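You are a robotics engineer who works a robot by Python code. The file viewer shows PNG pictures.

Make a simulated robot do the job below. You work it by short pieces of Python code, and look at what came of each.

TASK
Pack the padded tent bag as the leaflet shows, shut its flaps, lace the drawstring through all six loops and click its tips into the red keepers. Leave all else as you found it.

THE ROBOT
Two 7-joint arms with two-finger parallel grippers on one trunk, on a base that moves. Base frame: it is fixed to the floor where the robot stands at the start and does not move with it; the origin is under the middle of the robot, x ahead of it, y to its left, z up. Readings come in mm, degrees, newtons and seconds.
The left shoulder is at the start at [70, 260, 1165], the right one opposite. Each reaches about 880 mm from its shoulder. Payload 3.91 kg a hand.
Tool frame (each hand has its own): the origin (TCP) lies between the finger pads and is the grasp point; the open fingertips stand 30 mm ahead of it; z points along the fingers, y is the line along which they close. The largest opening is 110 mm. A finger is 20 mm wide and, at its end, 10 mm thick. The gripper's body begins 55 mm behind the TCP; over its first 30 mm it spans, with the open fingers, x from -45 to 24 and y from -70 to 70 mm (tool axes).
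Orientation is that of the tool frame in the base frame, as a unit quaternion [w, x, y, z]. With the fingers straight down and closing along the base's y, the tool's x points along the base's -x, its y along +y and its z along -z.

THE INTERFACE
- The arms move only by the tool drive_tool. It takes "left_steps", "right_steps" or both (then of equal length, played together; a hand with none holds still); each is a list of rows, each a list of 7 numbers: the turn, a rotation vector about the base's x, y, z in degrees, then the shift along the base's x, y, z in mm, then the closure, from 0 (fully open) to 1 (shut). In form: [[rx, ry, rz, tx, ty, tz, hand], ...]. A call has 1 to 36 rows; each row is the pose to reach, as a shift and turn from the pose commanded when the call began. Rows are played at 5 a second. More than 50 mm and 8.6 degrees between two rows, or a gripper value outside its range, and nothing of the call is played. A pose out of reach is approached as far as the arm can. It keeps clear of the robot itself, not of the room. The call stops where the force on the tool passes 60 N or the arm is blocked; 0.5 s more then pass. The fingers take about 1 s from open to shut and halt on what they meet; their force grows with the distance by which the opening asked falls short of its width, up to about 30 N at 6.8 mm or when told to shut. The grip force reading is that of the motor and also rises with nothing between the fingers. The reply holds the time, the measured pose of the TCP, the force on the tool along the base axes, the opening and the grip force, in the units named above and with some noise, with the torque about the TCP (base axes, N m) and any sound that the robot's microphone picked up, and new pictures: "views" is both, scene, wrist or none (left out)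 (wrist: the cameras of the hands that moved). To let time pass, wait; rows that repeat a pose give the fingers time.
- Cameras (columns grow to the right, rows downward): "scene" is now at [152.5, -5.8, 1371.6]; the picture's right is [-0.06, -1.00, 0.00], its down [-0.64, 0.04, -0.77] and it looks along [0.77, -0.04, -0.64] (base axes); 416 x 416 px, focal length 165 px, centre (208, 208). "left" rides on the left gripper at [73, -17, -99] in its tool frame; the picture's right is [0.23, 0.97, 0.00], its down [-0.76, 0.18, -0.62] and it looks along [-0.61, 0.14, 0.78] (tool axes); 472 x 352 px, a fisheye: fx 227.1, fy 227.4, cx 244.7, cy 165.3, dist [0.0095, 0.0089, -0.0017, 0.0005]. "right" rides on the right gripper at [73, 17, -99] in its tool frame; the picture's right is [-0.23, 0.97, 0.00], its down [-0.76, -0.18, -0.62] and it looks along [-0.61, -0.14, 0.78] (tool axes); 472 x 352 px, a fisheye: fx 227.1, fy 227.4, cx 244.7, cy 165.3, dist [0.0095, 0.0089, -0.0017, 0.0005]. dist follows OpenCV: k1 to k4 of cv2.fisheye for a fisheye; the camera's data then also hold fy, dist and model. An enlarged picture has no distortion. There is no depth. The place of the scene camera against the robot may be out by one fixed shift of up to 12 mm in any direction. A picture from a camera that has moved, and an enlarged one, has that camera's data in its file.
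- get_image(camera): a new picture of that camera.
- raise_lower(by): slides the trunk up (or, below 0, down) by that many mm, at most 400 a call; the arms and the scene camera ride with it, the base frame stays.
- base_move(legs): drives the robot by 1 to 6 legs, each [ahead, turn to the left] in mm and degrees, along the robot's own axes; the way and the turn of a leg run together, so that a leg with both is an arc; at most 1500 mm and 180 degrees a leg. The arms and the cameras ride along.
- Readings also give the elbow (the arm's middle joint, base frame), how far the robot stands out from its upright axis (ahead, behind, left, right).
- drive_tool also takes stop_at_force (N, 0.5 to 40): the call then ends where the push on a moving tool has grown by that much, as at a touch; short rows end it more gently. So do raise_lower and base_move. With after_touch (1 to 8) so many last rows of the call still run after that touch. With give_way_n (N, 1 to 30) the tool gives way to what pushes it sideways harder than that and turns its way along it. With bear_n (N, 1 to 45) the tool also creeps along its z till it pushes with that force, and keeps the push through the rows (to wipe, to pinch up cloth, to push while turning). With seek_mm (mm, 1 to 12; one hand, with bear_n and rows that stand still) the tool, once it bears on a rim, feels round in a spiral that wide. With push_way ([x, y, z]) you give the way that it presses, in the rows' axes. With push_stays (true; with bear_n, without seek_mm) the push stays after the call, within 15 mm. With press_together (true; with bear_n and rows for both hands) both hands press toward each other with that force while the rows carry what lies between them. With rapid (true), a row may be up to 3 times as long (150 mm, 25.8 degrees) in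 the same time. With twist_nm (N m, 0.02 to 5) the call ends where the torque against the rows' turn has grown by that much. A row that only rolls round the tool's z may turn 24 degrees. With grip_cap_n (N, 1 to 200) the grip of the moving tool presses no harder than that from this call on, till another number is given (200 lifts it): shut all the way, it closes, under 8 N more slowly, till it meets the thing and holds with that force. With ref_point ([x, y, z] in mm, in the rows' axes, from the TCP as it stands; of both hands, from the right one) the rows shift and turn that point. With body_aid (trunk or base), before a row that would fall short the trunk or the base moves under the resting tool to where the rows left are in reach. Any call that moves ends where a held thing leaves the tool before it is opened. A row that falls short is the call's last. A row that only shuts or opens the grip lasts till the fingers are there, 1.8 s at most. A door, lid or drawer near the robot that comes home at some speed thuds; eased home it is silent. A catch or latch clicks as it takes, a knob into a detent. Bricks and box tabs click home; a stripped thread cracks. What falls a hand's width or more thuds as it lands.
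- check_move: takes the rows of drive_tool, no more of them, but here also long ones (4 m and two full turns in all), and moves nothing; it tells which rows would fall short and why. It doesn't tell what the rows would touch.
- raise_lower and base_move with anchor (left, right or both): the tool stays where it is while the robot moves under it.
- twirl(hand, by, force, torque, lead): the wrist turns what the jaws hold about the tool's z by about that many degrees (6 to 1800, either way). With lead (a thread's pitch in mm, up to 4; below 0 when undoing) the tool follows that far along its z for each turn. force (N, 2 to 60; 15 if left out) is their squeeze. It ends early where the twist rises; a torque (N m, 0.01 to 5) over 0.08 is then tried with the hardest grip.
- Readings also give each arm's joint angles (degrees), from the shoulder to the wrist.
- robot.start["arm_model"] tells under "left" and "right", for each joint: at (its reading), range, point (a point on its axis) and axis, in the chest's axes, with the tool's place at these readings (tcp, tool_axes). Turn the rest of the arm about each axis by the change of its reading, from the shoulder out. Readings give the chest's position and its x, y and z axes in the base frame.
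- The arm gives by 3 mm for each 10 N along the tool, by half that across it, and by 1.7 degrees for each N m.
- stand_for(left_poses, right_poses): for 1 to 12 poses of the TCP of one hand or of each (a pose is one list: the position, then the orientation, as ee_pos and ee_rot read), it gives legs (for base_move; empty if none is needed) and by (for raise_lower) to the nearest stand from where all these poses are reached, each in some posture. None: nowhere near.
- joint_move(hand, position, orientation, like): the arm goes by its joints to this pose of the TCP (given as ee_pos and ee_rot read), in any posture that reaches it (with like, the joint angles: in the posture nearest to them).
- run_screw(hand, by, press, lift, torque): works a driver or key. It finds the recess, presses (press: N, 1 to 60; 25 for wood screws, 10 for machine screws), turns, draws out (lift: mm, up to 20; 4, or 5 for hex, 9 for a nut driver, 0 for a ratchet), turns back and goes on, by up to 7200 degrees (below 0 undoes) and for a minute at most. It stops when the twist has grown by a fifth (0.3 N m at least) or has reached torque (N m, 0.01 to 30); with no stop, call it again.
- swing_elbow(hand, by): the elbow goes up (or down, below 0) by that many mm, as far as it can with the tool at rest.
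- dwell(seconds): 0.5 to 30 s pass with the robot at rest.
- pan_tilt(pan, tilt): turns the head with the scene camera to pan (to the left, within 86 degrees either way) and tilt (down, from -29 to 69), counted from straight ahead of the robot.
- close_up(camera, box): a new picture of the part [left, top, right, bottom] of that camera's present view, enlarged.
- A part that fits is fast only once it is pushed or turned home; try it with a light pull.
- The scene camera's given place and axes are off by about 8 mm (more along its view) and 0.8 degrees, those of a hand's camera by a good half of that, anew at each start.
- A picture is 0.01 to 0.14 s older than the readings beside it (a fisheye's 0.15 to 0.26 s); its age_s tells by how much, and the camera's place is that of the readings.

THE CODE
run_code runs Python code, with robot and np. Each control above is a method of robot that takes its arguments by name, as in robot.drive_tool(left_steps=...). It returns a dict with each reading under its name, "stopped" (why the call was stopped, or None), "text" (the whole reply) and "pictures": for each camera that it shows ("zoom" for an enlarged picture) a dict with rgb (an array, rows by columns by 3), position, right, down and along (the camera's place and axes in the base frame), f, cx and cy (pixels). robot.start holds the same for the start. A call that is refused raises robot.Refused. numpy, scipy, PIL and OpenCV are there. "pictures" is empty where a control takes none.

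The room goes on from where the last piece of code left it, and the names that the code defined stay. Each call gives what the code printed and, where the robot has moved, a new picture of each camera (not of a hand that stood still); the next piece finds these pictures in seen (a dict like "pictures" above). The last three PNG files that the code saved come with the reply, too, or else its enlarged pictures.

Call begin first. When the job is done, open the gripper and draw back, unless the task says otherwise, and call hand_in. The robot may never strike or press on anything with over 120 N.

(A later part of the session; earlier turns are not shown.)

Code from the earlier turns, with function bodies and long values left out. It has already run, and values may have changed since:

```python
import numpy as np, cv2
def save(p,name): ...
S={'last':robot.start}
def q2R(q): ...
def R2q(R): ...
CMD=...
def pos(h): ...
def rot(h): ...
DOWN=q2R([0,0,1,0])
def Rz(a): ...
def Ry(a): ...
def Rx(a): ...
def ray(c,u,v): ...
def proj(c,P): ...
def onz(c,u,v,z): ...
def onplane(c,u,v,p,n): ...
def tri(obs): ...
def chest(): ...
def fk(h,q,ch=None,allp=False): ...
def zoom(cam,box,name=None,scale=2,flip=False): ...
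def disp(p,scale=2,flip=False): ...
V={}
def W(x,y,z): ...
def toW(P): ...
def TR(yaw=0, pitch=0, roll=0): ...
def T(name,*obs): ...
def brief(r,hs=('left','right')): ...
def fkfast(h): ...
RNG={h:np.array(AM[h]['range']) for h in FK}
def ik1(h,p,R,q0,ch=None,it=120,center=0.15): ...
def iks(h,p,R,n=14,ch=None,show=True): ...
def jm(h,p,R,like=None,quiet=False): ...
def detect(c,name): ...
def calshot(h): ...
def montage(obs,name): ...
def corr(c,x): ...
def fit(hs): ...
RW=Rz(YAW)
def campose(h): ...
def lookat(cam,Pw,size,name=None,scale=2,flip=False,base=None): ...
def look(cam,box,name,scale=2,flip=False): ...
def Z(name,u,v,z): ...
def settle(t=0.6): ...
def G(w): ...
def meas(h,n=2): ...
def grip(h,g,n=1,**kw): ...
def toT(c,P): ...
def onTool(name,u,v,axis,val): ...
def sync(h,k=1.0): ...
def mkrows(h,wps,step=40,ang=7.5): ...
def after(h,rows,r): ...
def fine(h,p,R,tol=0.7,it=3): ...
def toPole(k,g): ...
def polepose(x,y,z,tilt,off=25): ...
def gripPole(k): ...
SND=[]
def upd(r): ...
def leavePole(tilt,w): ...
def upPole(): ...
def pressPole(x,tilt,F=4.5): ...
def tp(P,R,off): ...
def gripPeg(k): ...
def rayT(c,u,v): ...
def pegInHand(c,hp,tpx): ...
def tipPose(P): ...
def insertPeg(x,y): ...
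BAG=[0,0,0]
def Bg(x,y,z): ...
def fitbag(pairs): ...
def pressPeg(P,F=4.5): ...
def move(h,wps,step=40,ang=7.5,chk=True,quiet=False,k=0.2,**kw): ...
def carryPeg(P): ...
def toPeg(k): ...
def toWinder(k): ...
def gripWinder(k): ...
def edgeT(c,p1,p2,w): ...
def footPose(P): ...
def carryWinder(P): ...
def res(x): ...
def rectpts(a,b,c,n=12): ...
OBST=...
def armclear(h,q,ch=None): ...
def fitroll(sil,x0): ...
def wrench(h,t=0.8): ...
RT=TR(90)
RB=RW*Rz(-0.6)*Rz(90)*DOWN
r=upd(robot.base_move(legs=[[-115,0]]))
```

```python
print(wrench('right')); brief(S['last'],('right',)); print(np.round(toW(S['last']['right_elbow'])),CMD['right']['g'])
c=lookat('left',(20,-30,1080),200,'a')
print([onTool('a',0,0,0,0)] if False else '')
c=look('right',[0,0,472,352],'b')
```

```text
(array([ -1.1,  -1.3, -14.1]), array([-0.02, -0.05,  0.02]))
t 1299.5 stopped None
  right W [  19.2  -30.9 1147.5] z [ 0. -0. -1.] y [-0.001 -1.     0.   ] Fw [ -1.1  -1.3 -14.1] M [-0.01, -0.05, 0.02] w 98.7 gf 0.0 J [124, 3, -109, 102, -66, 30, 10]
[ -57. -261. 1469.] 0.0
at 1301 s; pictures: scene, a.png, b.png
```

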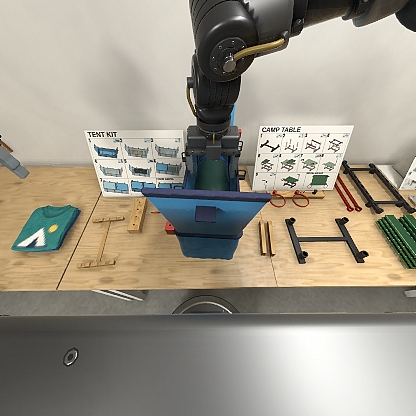

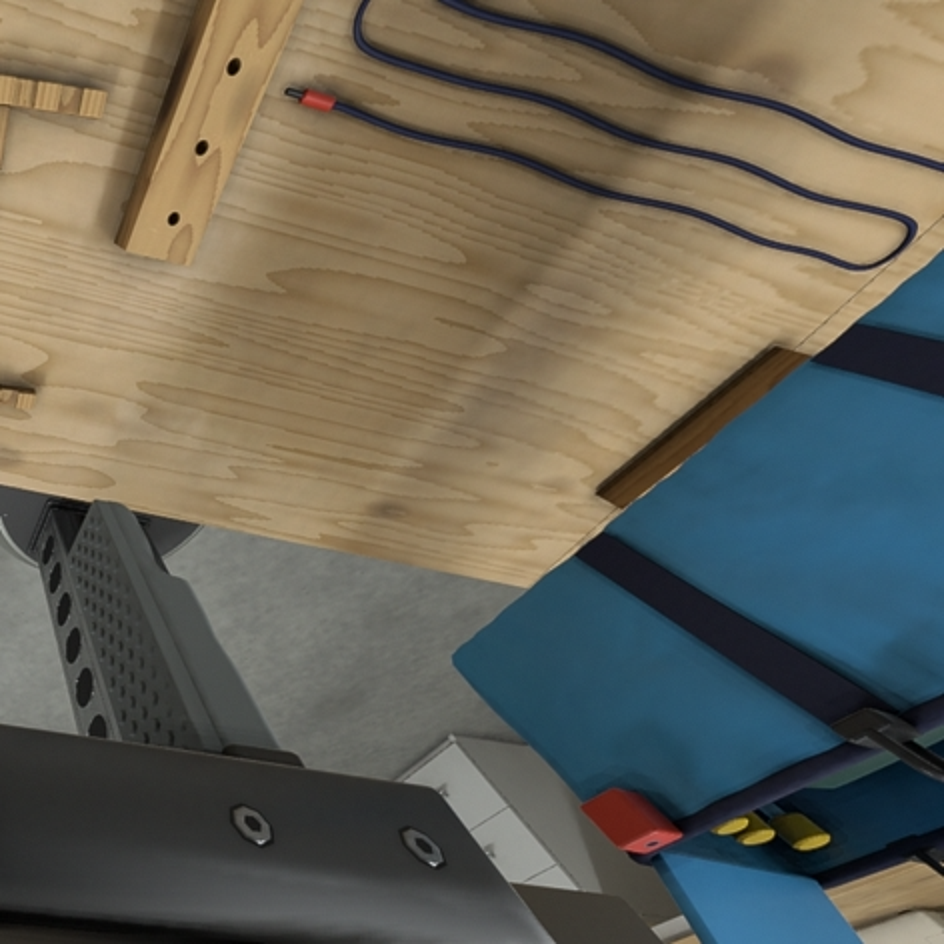

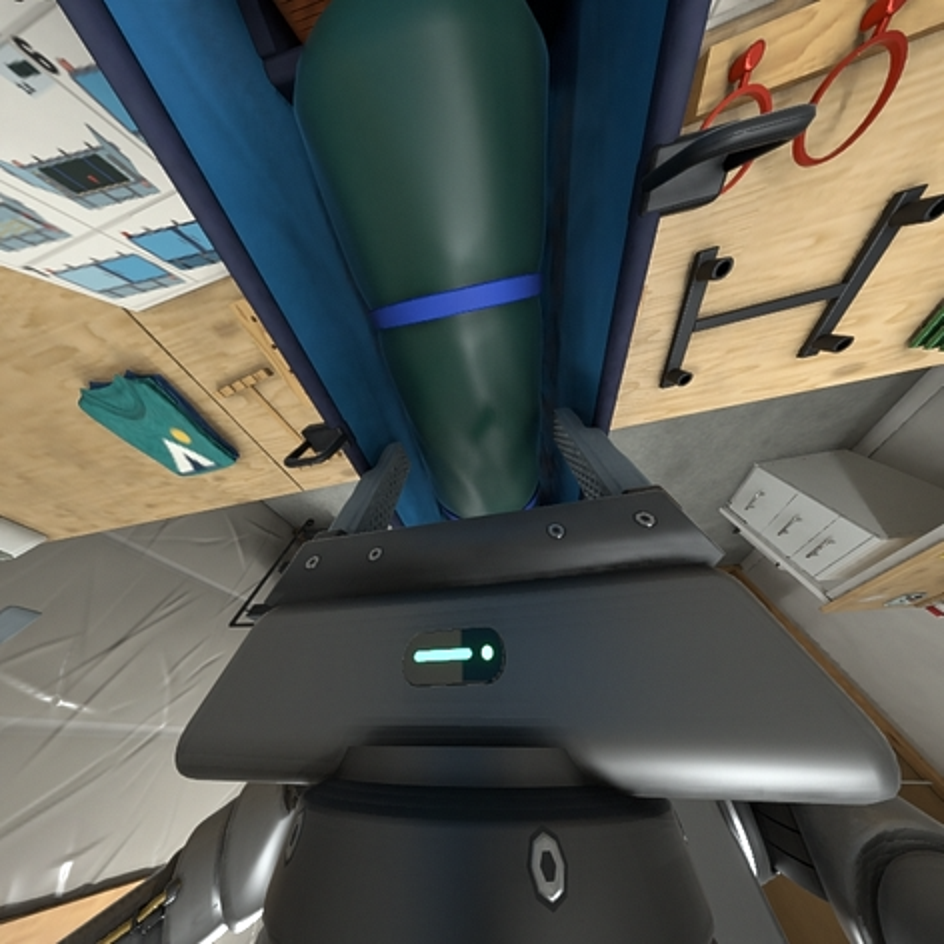

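```python
sync('right')
r=move('right',[(W(10,-20,1040),TR(180),0)],step=6); assert not r['stopped']
r=move('right',[(W(0,0,1010),TR(90),0)],step=6,ang=3); assert not r['stopped']
print(wrench('right'),armclear('right',S['last']['right_joint angles']))
r=move('right',[(W(0,0,945),TR(90),0)],step=4,stop_at_force=6); print(wrench('right'))
c=lookat('scene',(0,0,930),190,'b')
```

```text
t 1307.8 stopped None
  right W [   9.3  -18.8 1040.5] z [ 0. -0. -1.] y [-0.001 -1.     0.   ] Fw [  0.1  -0.7 -14. ] M [0.03, -0.03, -0.01] w 98.7 gf 0.0 J [112, 0, -113, 104, -62, 16, 14]
t 1314.7 stopped None
  right W [   0.3    1.3 1008.2] z [ 0.007 -0.002 -1.   ] y [-1.     0.001 -0.007] Fw [  0.8   0.1 -14. ] M [-0.05, 0.02, 0.03] w 98.7 gf 0.1 J [106, -3, -110, 102, -67, 11, 104]
(array([ -0.2,  -0.2, -14.5]), array([-0.05,  0.02,  0.03])) {'flapL': 201, 'flapR': 148, 'leafL': 269, 'leafR': 377, 'bag': 164}
t 1319.9 stopped None
  right W [ -0.5   0.8 942.9] z [ 0.006 -0.    -1.   ] y [-1.    -0.004 -0.006] Fw [ -0.4  -0.7 -14.4] M [0.01, 0.01, -0.02] w 98.7 gf 0.2 J [98, -4, -114, 98, -65, 4, 102]
(array([  0.3,  -0.3, -15.1]), array([-0.02,  0.02, -0.01]))
at 1322 s; pictures: scene, right, b.png
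```

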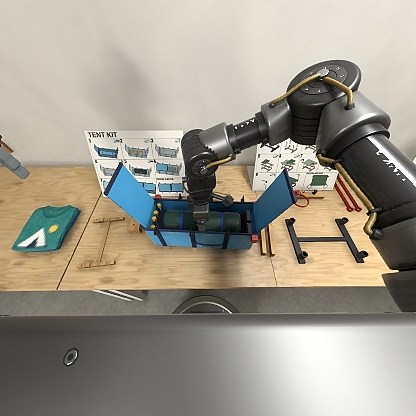

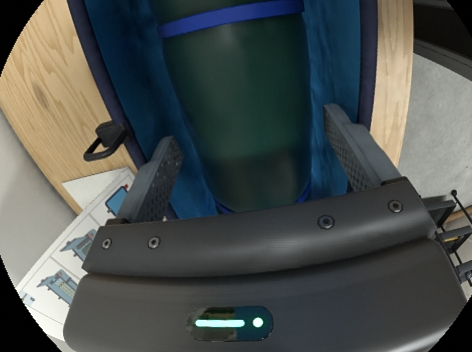

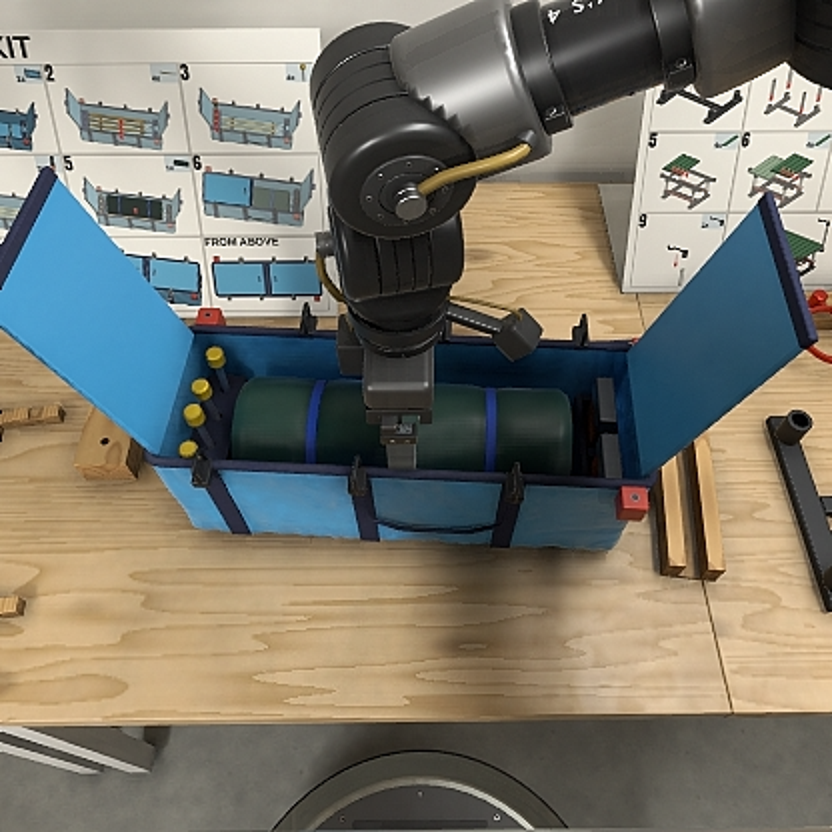

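```python
RB=TR(91.5)
move('right',[(W(0,0,940),RB,0)],step=3,ang=1,quiet=True)
r=move('right',[(W(0,0,910),RB,0)],step=1,stop_at_force=7); print(wrench('right'))
for i in range(8):
    f,m=wrench('right'); print(np.round(toW(pos('right')),1),f,m,S['last']['right_width'])
    if f[2]>-2: break
    move('right',[(CMD['right']['p']+[0,0,-1.0],None,0)],quiet=True,k=0)
```

```text
t 1328.9 stopped stopped in row 16 (right hand): the force on the tool changed by as much as was asked; the commanded pose now lies on the row's line, as far along as the tool got
  right W [  0.3  -0.3 932.9] z [ 0. -0. -1.] y [-1.    -0.024  0.   ] Fw [ 2.  -0.5 -0.1] M [0.06, 0.06, 0.05] w 98.7 gf 0.1 J [97, -4, -115, 97, -64, 4, 100]
(array([2. , 0.7, 0.3]), array([ 0.06,  0.04, -0.04]))
[  0.2  -0.3 932.9] [2.6 2.2 0.3] [0.06 0.06 0.01] 98.7
at 1331 s; pictures: scene, right
```

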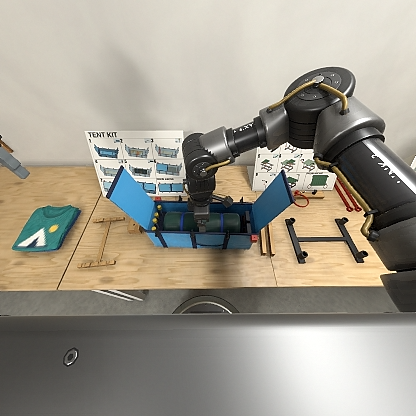

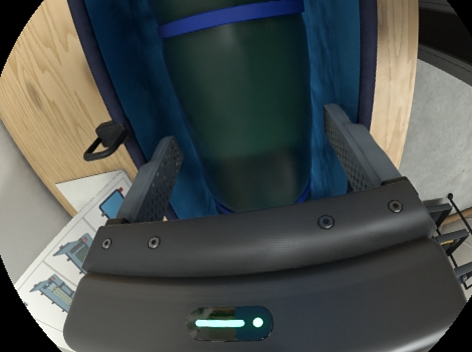

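```python
grip('right',G(82),3); print(wrench('right'))
r=move('right',[(CMD['right']['p']+[0,0,15],None,None)],step=1.5,stop_at_force=4); assert not r['stopped']
r=move('right',[(CMD['right']['p']+[0,0,50],None,None)],step=4,stop_at_force=4); assert not r['stopped']
f,m=wrench('right'); print(f,m); assert abs(f[2])<2.5
move('right',[(W(0,-10,1080),TR(110),None),(W(20,-30,1150),TR(180),0)],quiet=True); settle()
c=lookat('right',(0,0,900),300,'a'); c=lookat('scene',(0,0,930),190,'b'); print(SND[-2:])
```

```text
t 1334.3 stopped None
  right W [ -1.8   0.2 934.1] z [ 0.001 -0.004 -1.   ] y [-1.    -0.024 -0.001] Fw [-0.7  0.1 -0.2] M [0.0, 0.0, -0.03] w 81.4 gf 0.1 J [97, -4, -115, 97, -64, 4, 100]
(array([-0.5, -0.5, -0.1]), array([ 0.01, -0.  , -0.02]))
t 1337.5 stopped None
  right W [ -1.9  -0.5 948.2] z [ 0.001 -0.004 -1.   ] y [-1.    -0.026 -0.001] Fw [-0.1  0.2 -1.5] M [0.03, 0.04, 0.05] w 81.4 gf 0.0 J [98, -4, -113, 98, -65, 5, 100]
t 1340.5 stopped None
  right W [ -0.2  -0.6 998.3] z [ 0.001 -0.004 -1.   ] y [-1.    -0.024 -0.001] Fw [-1.   0.   0.3] M [0.01, -0.01, 0.03] w 81.4 gf 0.1 J [103, -3, -109, 101, -68, 10, 102]
[-0.1 -1.4  1. ] [-0.02  0.01 -0.03]
[(491.9, 'heard: pop'), (529.2, 'heard: snap')]
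at 1345 s; pictures: scene, right, a.png, b.png
```

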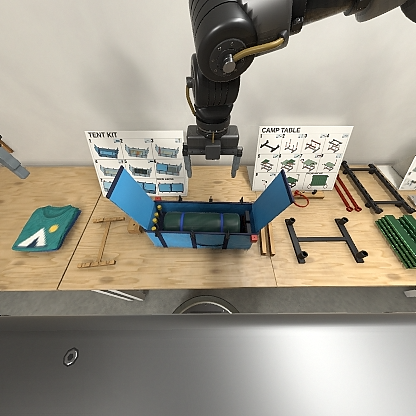

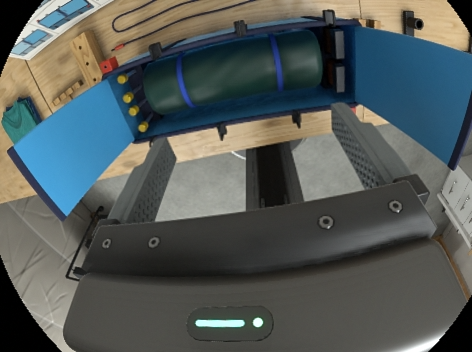

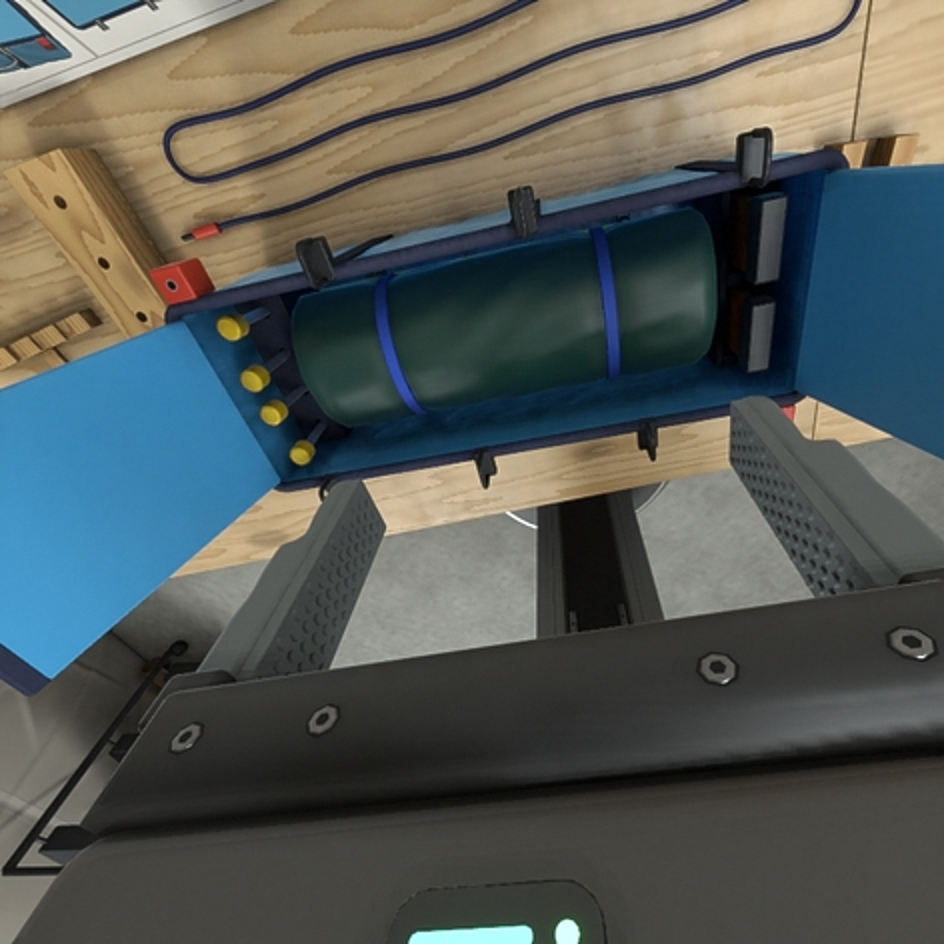

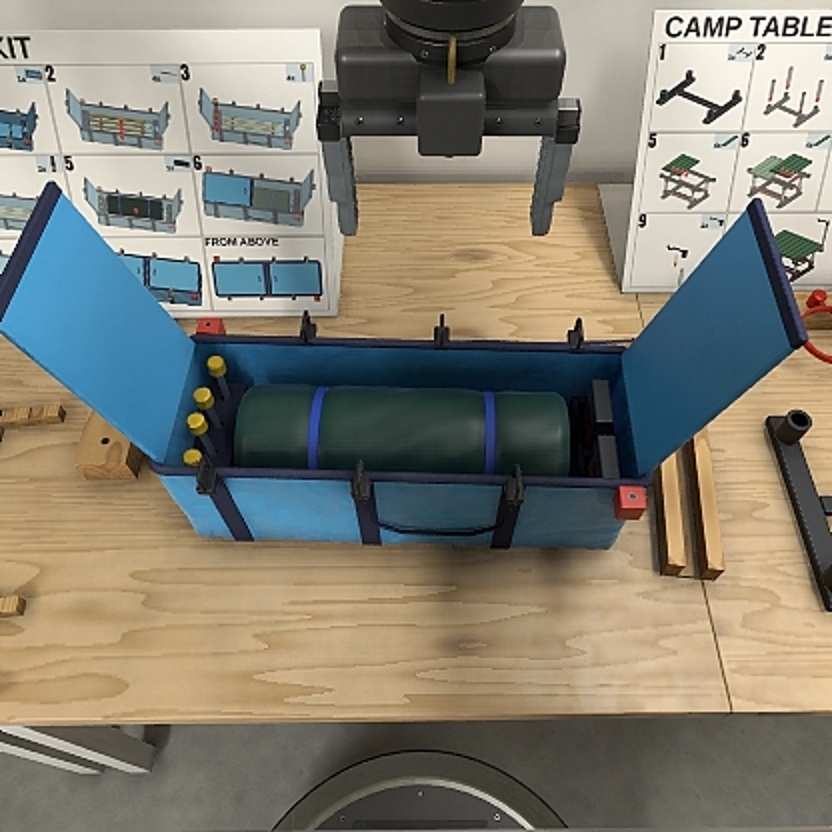

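```python
V['Fa']=V['a']
print('keeperR',Z('Fa',172,286,937.5))
move('right',[(W(0,-60,1220),TR(180),0),(W(-20,-400,1220),TR(180),0)],quiet=True)
r=upd(robot.raise_lower(by=40)); sync('left'); sync('right')
move('left',[(W(0,400,1170),TR(270,0,-25),G(80))],quiet=True); settle()
c=lookat('left',(0,250,1060),220,'Fb')
move('left',[(W(-60,360,1160),TR(230,0,-20),G(80))],quiet=True); settle()
c=lookat('left',(0,250,1060),220,'Fc')
move('left',[(W(60,340,1130),TR(200,0,-20),G(80))],quiet=True); settle()
c=lookat('left',(0,250,1060),220,'Fd')
```

```text
keeperR [ 84.5 175.5 937.5]
at 1357 s; pictures: scene, right, left, Fb.png, Fc.png, Fd.png
```

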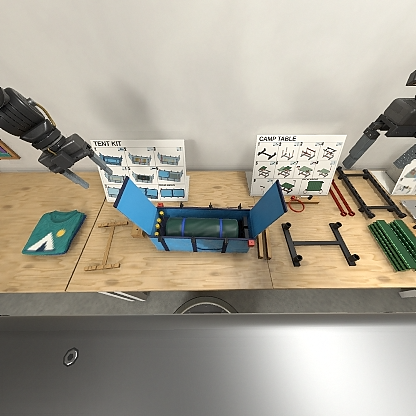

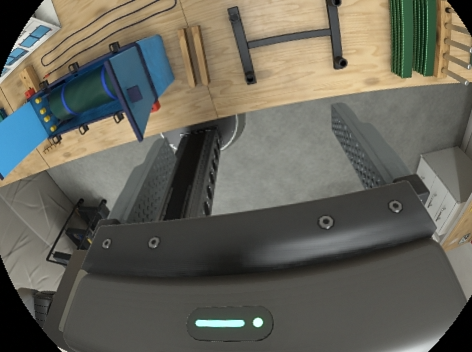

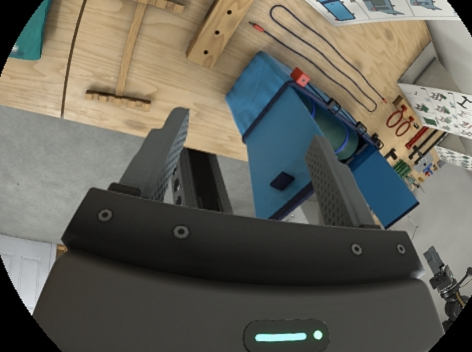

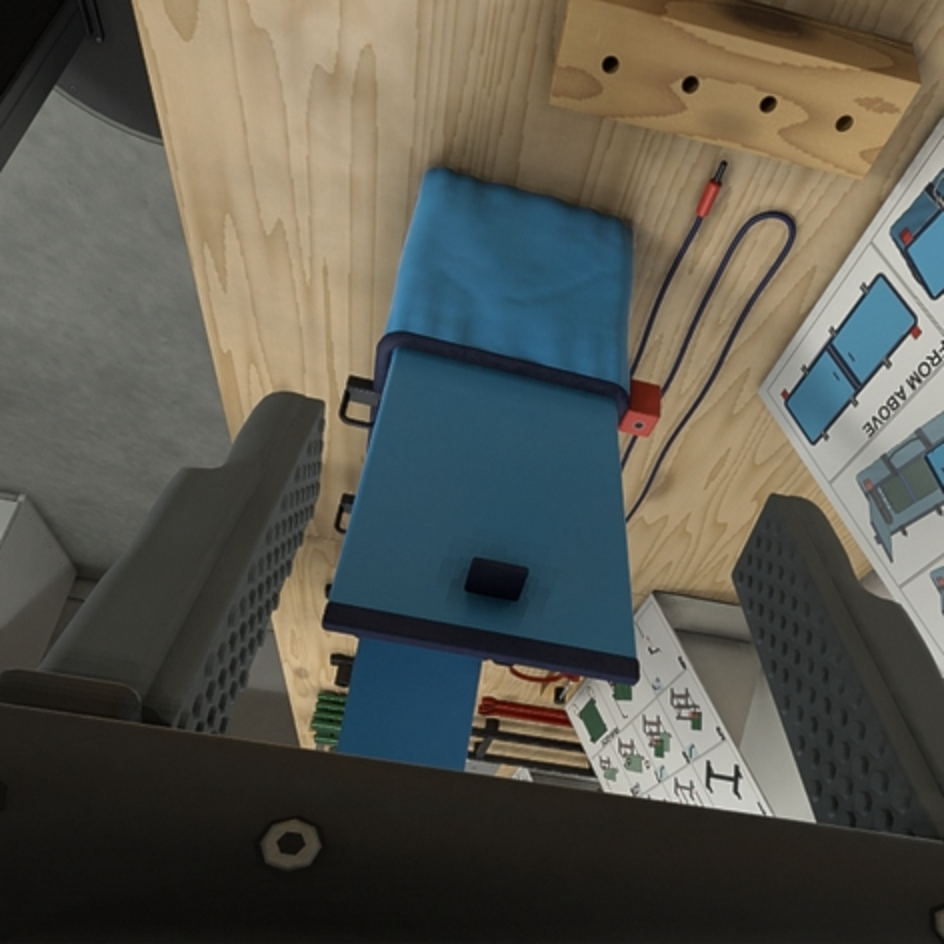

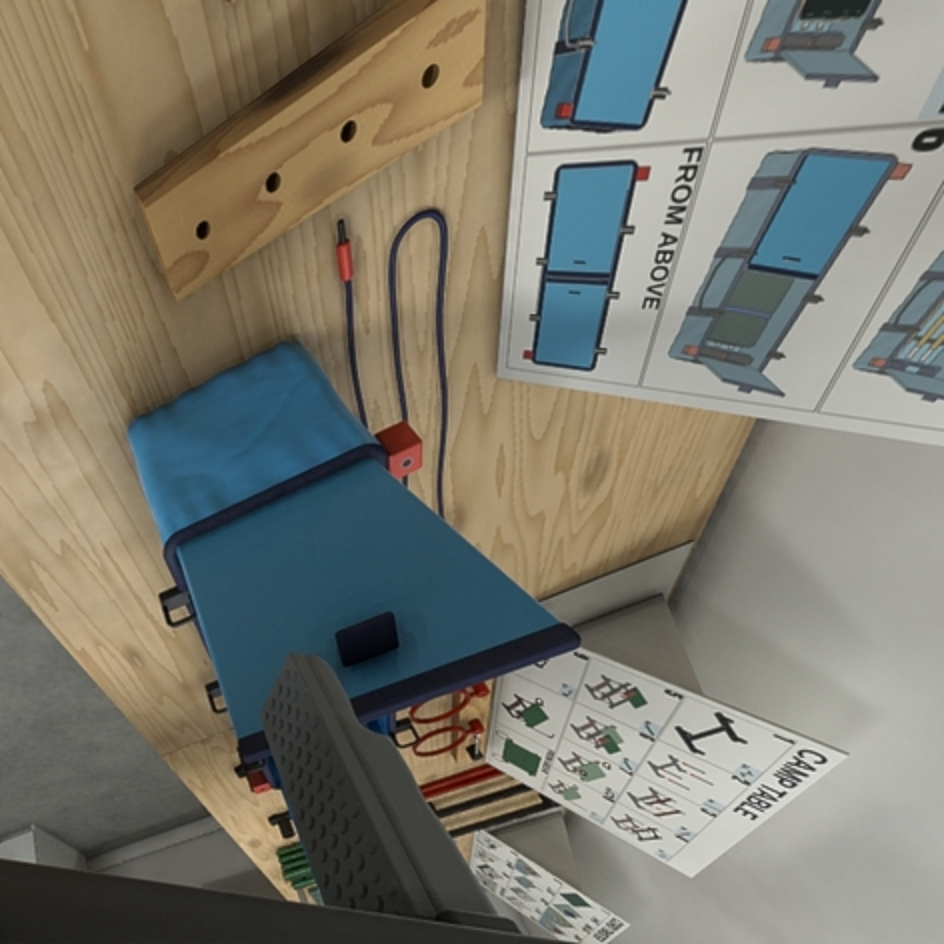

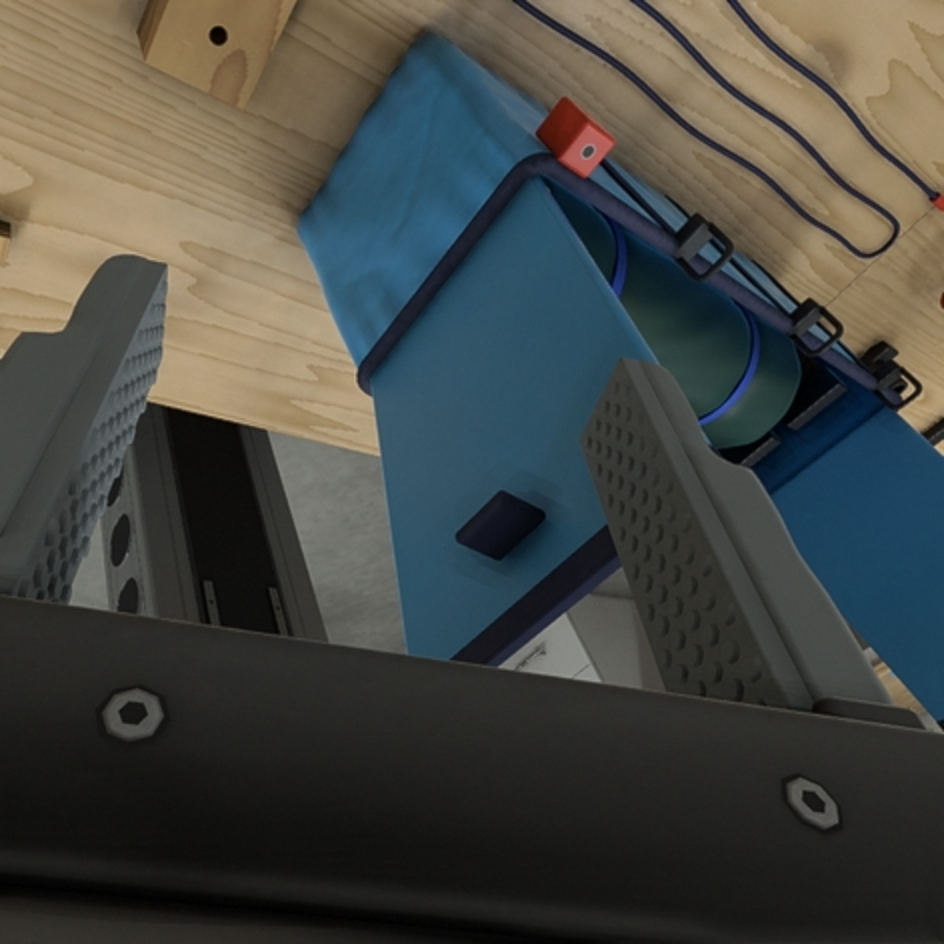

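```python
import inspect
T('top corner A',('Fb',323,627),('Fc',240,755))
T('top corner B',('Fb',639,680),('Fc',579,640))
T('keeper',('Fb',639,425),('Fc',406,462),('Fd',589,151))
T('hinge a',('Fb',395,348),('Fc',178,547),('Fd',372,385))
T('hinge b',('Fb',618,400),('Fc',375,458),('Fd',537,177))
for n in ['Fb','Fc','Fd']:
    save(V[n],n+'.png')
print(meas('left'),meas('right'))
```

```text
top corner A W [ -53.5  247.1 1116.8] [0.6, 0.6]
top corner B W [  70.5  225.3 1109.6] [0.8, 0.8]
keeper W [ 82.6 177.2 937.2] [1.0, 1.0, 0.2]
hinge a W [-53.8 198.4 938.9] [1.8, 1.2, 1.1]
hinge b W [ 64.9 193.6 939.5] [2.3, 1.7, 0.9]
[  58.13037493  337.75222359 1132.05      ] [ -21.33588682 -399.455519   1261.8       ]
at 1360 s; pictures: scene, Fb.png, Fc.png, Fd.png
```

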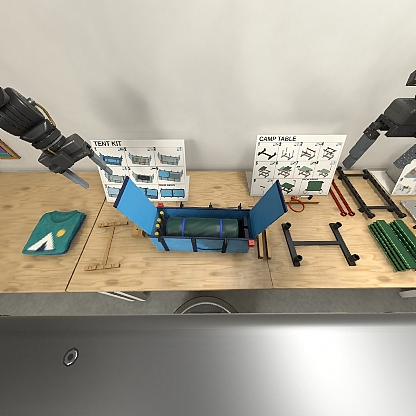

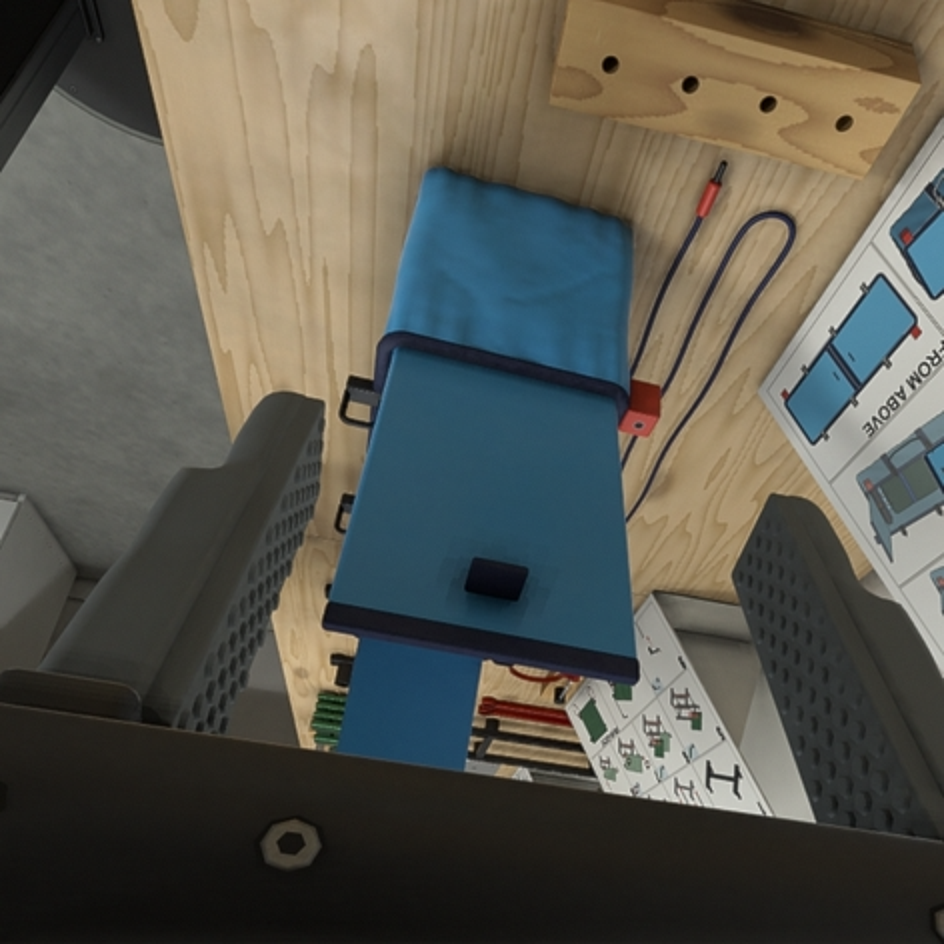

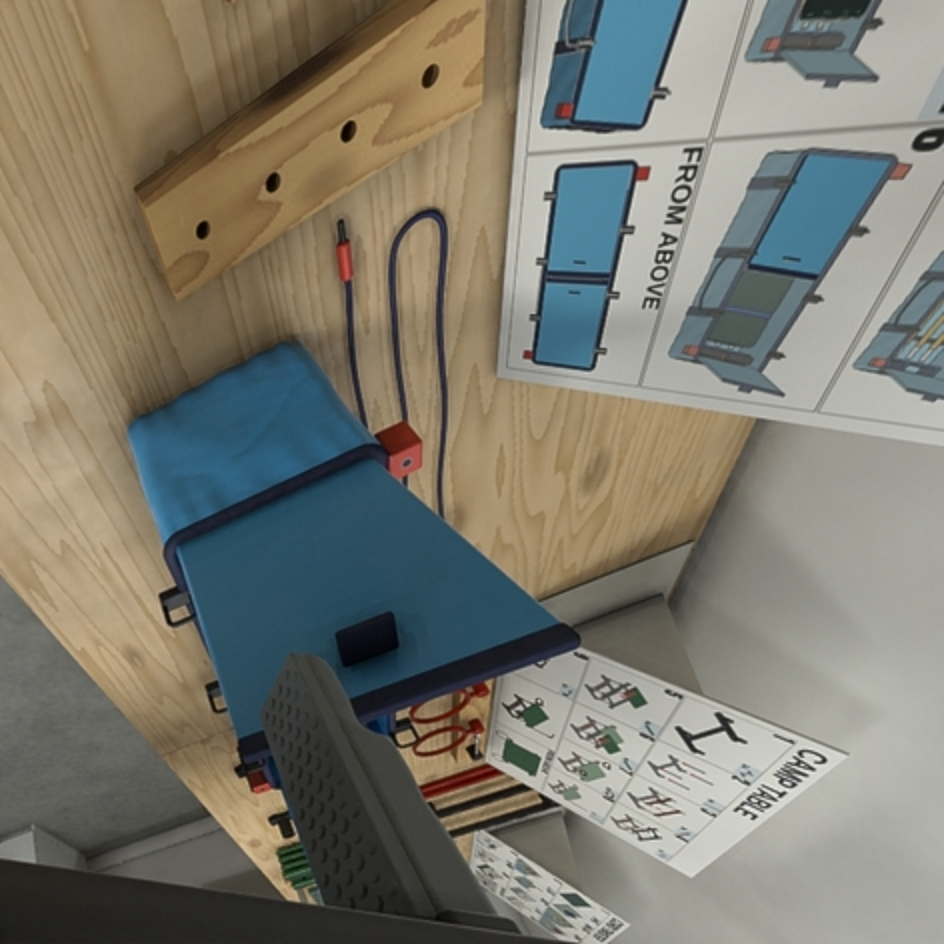

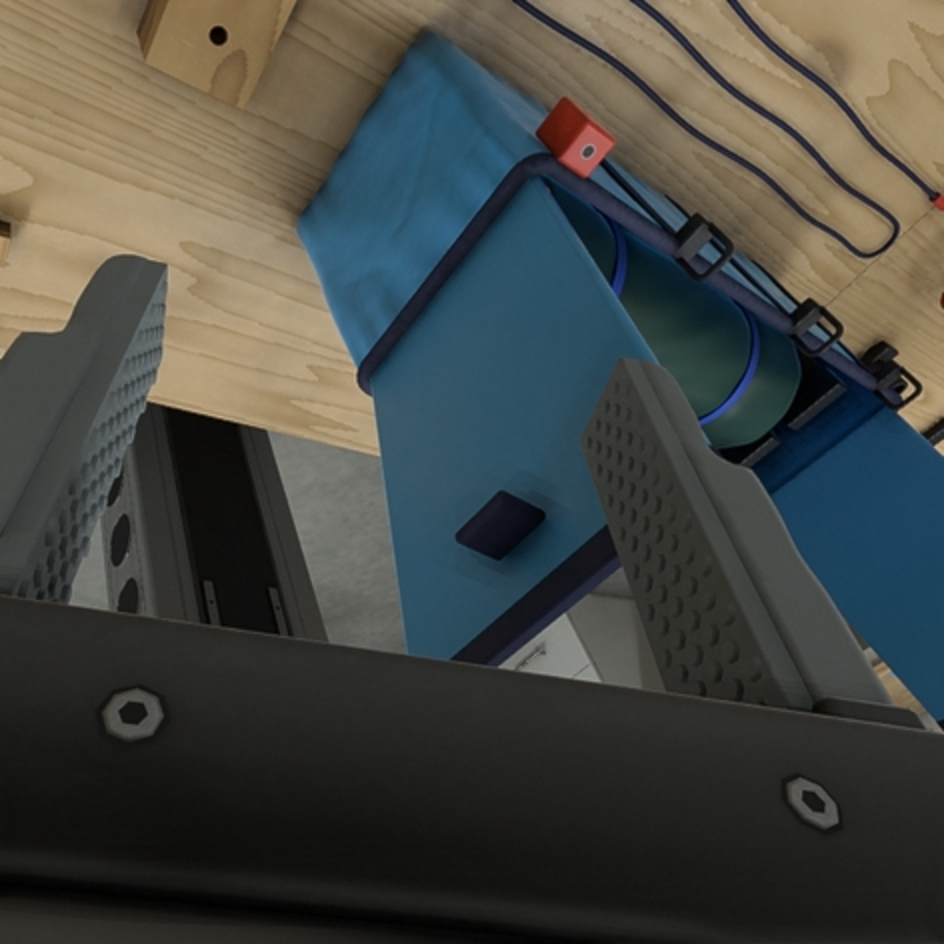

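```python
a=T('tab outer front',('Fb',471,559),('Fc',336,631),('Fd',457,538))
b=T('tab outer rear',('Fb',528,568),('Fc',393,612),('Fd',502,491))
c=T('tab base front',('Fb',465,592),('Fc',343,666),('Fd',497,560))
d=T('tab base rear',('Fb',518,601),('Fc',398,645),('Fd',545,516))
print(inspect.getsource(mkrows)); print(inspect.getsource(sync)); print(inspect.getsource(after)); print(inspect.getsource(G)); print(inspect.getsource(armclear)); print(OBST)
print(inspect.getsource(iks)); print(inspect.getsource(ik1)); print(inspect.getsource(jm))
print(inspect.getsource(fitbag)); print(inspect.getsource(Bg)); print(BAG)
```

```text
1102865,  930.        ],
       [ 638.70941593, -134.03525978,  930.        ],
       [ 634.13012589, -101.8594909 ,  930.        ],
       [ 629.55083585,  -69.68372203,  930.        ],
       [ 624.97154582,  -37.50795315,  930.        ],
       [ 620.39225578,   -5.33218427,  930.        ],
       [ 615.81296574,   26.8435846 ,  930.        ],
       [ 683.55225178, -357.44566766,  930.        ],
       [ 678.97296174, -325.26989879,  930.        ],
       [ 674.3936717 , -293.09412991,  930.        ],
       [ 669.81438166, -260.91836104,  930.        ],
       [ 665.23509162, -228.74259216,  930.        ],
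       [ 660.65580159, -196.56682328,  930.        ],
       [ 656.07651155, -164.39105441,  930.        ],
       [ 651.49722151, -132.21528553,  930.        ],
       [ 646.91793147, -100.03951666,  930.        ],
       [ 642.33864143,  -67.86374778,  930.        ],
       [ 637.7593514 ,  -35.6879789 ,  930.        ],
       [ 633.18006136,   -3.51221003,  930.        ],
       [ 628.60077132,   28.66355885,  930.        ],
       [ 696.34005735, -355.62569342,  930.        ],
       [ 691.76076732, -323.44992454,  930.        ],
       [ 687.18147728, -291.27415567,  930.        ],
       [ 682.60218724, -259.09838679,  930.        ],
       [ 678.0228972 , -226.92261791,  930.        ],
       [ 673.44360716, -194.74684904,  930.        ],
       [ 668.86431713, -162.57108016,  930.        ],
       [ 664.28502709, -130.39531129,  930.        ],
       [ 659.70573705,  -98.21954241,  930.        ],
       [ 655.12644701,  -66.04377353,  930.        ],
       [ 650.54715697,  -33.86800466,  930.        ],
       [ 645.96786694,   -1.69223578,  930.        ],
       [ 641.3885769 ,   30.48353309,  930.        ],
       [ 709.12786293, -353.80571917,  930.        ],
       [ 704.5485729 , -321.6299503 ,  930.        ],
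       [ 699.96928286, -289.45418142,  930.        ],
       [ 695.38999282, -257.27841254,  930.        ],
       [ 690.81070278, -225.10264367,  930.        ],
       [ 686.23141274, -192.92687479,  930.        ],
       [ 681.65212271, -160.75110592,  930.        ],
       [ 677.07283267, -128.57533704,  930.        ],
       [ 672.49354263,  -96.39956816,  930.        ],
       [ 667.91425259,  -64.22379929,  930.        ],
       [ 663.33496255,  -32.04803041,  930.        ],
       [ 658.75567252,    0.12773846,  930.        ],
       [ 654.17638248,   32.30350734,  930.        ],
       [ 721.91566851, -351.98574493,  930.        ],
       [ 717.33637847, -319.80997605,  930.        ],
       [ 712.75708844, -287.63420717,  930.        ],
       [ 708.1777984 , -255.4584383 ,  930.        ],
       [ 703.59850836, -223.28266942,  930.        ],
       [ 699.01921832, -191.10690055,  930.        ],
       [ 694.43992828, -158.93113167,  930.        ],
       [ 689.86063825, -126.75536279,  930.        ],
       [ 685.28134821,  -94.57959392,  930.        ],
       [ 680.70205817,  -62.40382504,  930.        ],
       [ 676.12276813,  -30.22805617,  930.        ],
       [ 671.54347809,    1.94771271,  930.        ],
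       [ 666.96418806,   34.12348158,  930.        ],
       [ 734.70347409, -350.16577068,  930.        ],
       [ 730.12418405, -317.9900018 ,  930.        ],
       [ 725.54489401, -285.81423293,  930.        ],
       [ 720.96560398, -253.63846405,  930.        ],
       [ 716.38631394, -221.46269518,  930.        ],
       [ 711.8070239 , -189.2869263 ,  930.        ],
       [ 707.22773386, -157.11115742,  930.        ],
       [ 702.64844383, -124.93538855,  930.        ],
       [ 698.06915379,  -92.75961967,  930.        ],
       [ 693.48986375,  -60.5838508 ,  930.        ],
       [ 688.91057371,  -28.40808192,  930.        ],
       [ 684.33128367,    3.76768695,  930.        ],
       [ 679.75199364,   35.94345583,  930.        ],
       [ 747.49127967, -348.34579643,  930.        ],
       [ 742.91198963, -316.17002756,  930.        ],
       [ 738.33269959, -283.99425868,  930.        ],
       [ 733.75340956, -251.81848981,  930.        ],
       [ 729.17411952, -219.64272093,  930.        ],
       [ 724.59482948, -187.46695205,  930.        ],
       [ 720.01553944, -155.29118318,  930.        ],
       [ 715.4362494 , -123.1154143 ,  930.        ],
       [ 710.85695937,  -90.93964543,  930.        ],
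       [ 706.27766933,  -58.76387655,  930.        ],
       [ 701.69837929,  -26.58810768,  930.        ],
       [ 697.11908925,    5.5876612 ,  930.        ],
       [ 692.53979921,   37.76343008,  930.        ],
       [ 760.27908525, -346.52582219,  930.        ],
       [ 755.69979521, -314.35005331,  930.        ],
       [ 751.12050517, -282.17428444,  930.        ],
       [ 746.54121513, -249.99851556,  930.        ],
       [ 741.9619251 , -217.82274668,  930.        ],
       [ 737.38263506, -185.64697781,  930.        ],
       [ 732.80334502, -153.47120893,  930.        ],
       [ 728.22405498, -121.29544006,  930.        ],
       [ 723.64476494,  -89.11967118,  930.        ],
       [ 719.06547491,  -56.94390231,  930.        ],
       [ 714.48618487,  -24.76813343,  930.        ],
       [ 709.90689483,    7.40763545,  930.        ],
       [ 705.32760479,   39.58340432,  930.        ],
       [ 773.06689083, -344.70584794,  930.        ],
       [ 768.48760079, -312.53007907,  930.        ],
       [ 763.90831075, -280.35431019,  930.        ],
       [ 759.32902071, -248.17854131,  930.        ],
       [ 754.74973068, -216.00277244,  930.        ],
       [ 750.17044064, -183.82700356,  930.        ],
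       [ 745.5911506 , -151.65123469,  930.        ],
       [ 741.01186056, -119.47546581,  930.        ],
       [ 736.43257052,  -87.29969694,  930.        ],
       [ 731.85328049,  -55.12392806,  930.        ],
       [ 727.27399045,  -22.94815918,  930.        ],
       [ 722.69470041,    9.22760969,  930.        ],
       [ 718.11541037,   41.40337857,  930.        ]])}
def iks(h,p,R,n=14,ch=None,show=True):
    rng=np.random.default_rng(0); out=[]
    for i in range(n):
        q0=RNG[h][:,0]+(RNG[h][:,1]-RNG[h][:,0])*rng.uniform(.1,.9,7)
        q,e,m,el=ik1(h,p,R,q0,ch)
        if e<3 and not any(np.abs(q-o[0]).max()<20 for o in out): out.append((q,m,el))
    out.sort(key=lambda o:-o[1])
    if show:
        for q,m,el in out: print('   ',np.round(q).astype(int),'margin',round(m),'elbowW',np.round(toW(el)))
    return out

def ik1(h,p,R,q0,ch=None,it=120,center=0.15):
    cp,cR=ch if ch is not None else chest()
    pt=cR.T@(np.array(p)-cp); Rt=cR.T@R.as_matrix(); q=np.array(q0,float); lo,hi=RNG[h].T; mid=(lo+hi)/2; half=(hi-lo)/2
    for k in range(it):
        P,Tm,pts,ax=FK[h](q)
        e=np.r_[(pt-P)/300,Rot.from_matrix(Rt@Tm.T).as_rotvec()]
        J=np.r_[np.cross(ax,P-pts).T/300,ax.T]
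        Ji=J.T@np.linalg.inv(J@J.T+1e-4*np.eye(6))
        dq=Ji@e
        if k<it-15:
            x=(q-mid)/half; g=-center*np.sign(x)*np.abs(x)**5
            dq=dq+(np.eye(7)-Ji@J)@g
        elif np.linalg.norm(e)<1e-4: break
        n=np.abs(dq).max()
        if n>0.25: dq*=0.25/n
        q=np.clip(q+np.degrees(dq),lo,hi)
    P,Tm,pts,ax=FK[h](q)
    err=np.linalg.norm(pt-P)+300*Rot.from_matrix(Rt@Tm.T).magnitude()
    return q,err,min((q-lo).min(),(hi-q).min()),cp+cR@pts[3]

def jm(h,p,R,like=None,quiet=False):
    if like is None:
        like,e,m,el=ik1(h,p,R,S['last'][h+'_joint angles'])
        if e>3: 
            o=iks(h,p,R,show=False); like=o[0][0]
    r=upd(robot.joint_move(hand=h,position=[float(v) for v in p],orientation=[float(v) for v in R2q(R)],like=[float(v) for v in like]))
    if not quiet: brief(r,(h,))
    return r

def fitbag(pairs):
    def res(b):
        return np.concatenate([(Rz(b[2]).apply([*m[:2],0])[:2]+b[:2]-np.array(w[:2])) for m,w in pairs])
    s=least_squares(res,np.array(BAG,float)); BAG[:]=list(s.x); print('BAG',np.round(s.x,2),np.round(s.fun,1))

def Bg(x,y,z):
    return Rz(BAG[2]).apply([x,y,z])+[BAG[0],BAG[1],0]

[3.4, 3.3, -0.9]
at 1360 s; pictures: none, as the robot has not moved
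```

```python
print(np.round([a,b,c,d],1))
print({k:v.shape for k,v in OBST.items()})
print(RNG['left'],RNG['right'])
brief(S['last'])
```

```text
[[  -4.2  252.9 1083.5]
 [  17.   252.3 1083.8]
 [  -4.9  238.3 1089.7]
 [  16.3  237.4 1089.6]]
{'flapL': (169, 3), 'flapR': (169, 3), 'leafL': (169, 3), 'leafR': (169, 3), 'bag': (169, 3)}
[[ -66.  170.]
 [ -23.  147.]
 [-147.  147.]
 [   2.  144.]
 [ -84.   84.]
 [-115.  115.]
 [-172.  172.]] [[ -66.  170.]
 [ -23.  147.]
 [-147.  147.]
 [   2.  144.]
 [ -84.   84.]
 [-115.  115.]
 [-172.  172.]]
t 1359.5 stopped None
  left W [  58.1  337.8 1132. ] z [ 0.    -0.343 -0.939] y [ 0.342 -0.883  0.322] Fw [ 0.4 -0.4 -0.2] M [0.02, 0.0, -0.01] w 79.7 gf 0.0 J [120, 54, -122, 103, -63, 28, -19]
  right W [ -21.3 -399.5 1261.8] z [-0.004  0.002 -1.   ] y [ 0.003 -1.    -0.002] Fw [0.7 0.4 0.7] M [-0.03, 0.02, -0.01] w 109.4 gf 0.0 J [150, 49, -134, 117, -80, 35, -33]
at 1360 s; pictures: none, as the robot has not moved
```

```python
BAG[:]=[0.3,0.2,-1.45]
def TRb(yaw=0,pitch=0,roll=0):
    return RW*Rz(BAG[2])*Rx(roll)*Ry(-pitch)*Rz(yaw)*DOWN
def toB(Pw): return Rz(-BAG[2]).apply(np.array(Pw)-[BAG[0],BAG[1],0])
print(np.round([toB(p) for p in (a,b,c,d)],1))
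for yaw in (90,270):
  for roll in (-70,-55):
    print(yaw,roll); o=iks('left',tp(Bg(0,249,1084.5),TRb(yaw,0,roll),25),TRb(yaw,0,roll))
  print(yaw,0); o=iks('left',tp(Bg(0,27,941),TRb(yaw,0,0),25),TRb(yaw,0,0))
```

```text
[[ -10.9  252.5 1083.5]
 [  10.3  252.5 1083.8]
 [ -11.2  237.9 1089.7]
 [  10.   237.5 1089.6]]
90 -70
    [  61   69  -71  105  -40   46 -133] margin 39 elbowW [-236.  595. 1240.]
    [ -63  127   11  106   31   47 -108] margin 3 elbowW [-159.  549. 1388.]
90 -55
    [  76   68  -80  110  -50   35 -129] margin 34 elbowW [-217.  592. 1274.]
    [ -53  128   14  112    8   39 -114] margin 13 elbowW [-171.  543. 1430.]
    [118  16 147 108  78  28 -97] margin 0 elbowW [ -50.  369. 1455.]
90 0
    [  95    3 -114  102  -66    0  -83] margin 18 elbowW [  -0.  241. 1329.]
270 -70
    [ 66  70 -78 105 -36  46  48] margin 39 elbowW [-234.  596. 1250.]
    [ 52  67 -57 104 -48  44  44] margin 36 elbowW [-237.  590. 1218.]
    [-63 126  13 106  29  47  71] margin 3 elbowW [-163.  553. 1385.]
270 -55
    [ 77  69 -82 110 -49  35  51] margin 34 elbowW [-217.  592. 1277.]
    [-54 127  16 112   5  39  65] margin 12 elbowW [-174.  548. 1425.]
    [118  16 147 108  78  28  83] margin 0 elbowW [ -50.  369. 1455.]
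270 0
    [  94    3 -113  102  -67    0   96] margin 17 elbowW [   0.  242. 1326.]
at 1360 s; pictures: none, as the robot has not moved
```

```python
R0=TRb(90,0,-65)
Ptab=Bg(-0.4,249,1084.5)
sync('left')
r=move('left',[(W(30,370,1170),TRb(150,0,-40),G(60)),(tp(Ptab,R0,25+60),R0,G(45))])
assert not r['stopped']
print(armclear('left',r['left_joint angles']))
fine('left',toW(tp(Ptab,R0,25+45)),R0); settle(0.6)
lookat('left',Ptab,200,'Fe')
```

```text
t 1363.4 stopped None
  left W [   9.   330.1 1118.2] z [-0.023 -0.909 -0.416] y [-1.     0.026 -0.002] Fw [0.1 0.1 0.5] M [0.0, 0.03, 0.0] w 44.5 gf 0.1 J [105, 72, -123, 102, -26, 54, -129]
{'flapL': 151, 'flapR': 555, 'leafL': 251, 'leafR': 733, 'bag': 305}
at 1370 s; pictures: scene, left, Fe.png
```

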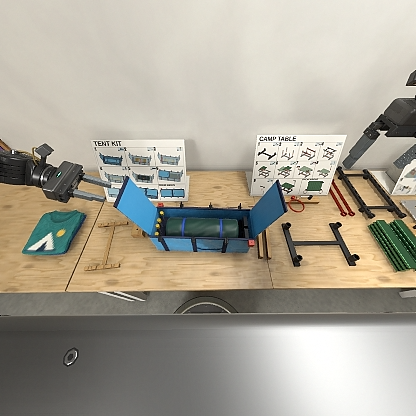

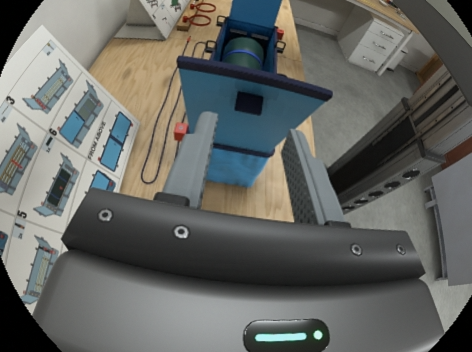

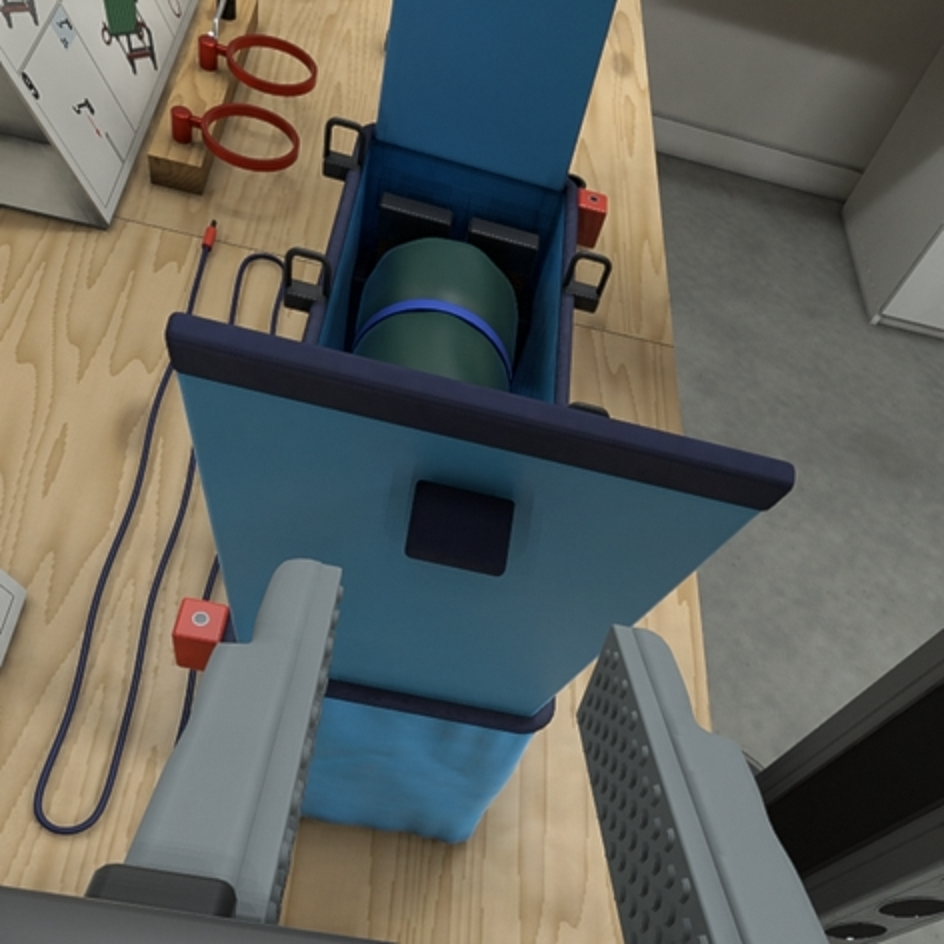

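```python
c=T('tab base rear',('Fb',518,601),('Fc',398,645),('Fd',545,516),('Fe',416,480))
d=T('tab base front',('Fb',465,592),('Fc',343,666),('Fd',497,560),('Fe',516,497))
T('keeper',('Fb',639,425),('Fc',406,462),('Fd',589,151),('Fe',200,619))
print(Z('Fe',593,200,938))
print(np.round([toB(c),toB(d)],1))
r=move('left',[(tp(Ptab,R0,25+10),R0,G(40))],step=12,stop_at_force=4); assert not r['stopped']
fine('left',toW(tp(Ptab,R0,25+10)),R0); settle(0.6)
lookat('left',Ptab,160,'Ff')
```

```text
tab base rear W [  16.9  237.2 1089.5] [0.8, 1.2, 0.9, 1.8]
tab base front W [  -4.5  237.4 1089.4] [0.4, 0.9, 1.3, 1.5]
keeper W [ 83.2 177.2 937.4] [1.3, 0.9, 0.8, 1.8]
[ -84.6 -175.6  938. ]
[[  10.6  237.4 1089.5]
 [ -10.8  237.  1089.4]]
t 1372.1 stopped None
  left W [   8.   280.9 1099.1] z [-0.022 -0.907 -0.421] y [-1.     0.024  0.001] Fw [ 0.  -0.6 -0.2] M [0.0, -0.02, 0.0] w 39.6 gf 0.1 J [99, 69, -121, 107, -20, 46, -125]
at 1378 s; pictures: scene, left, Ff.png
```

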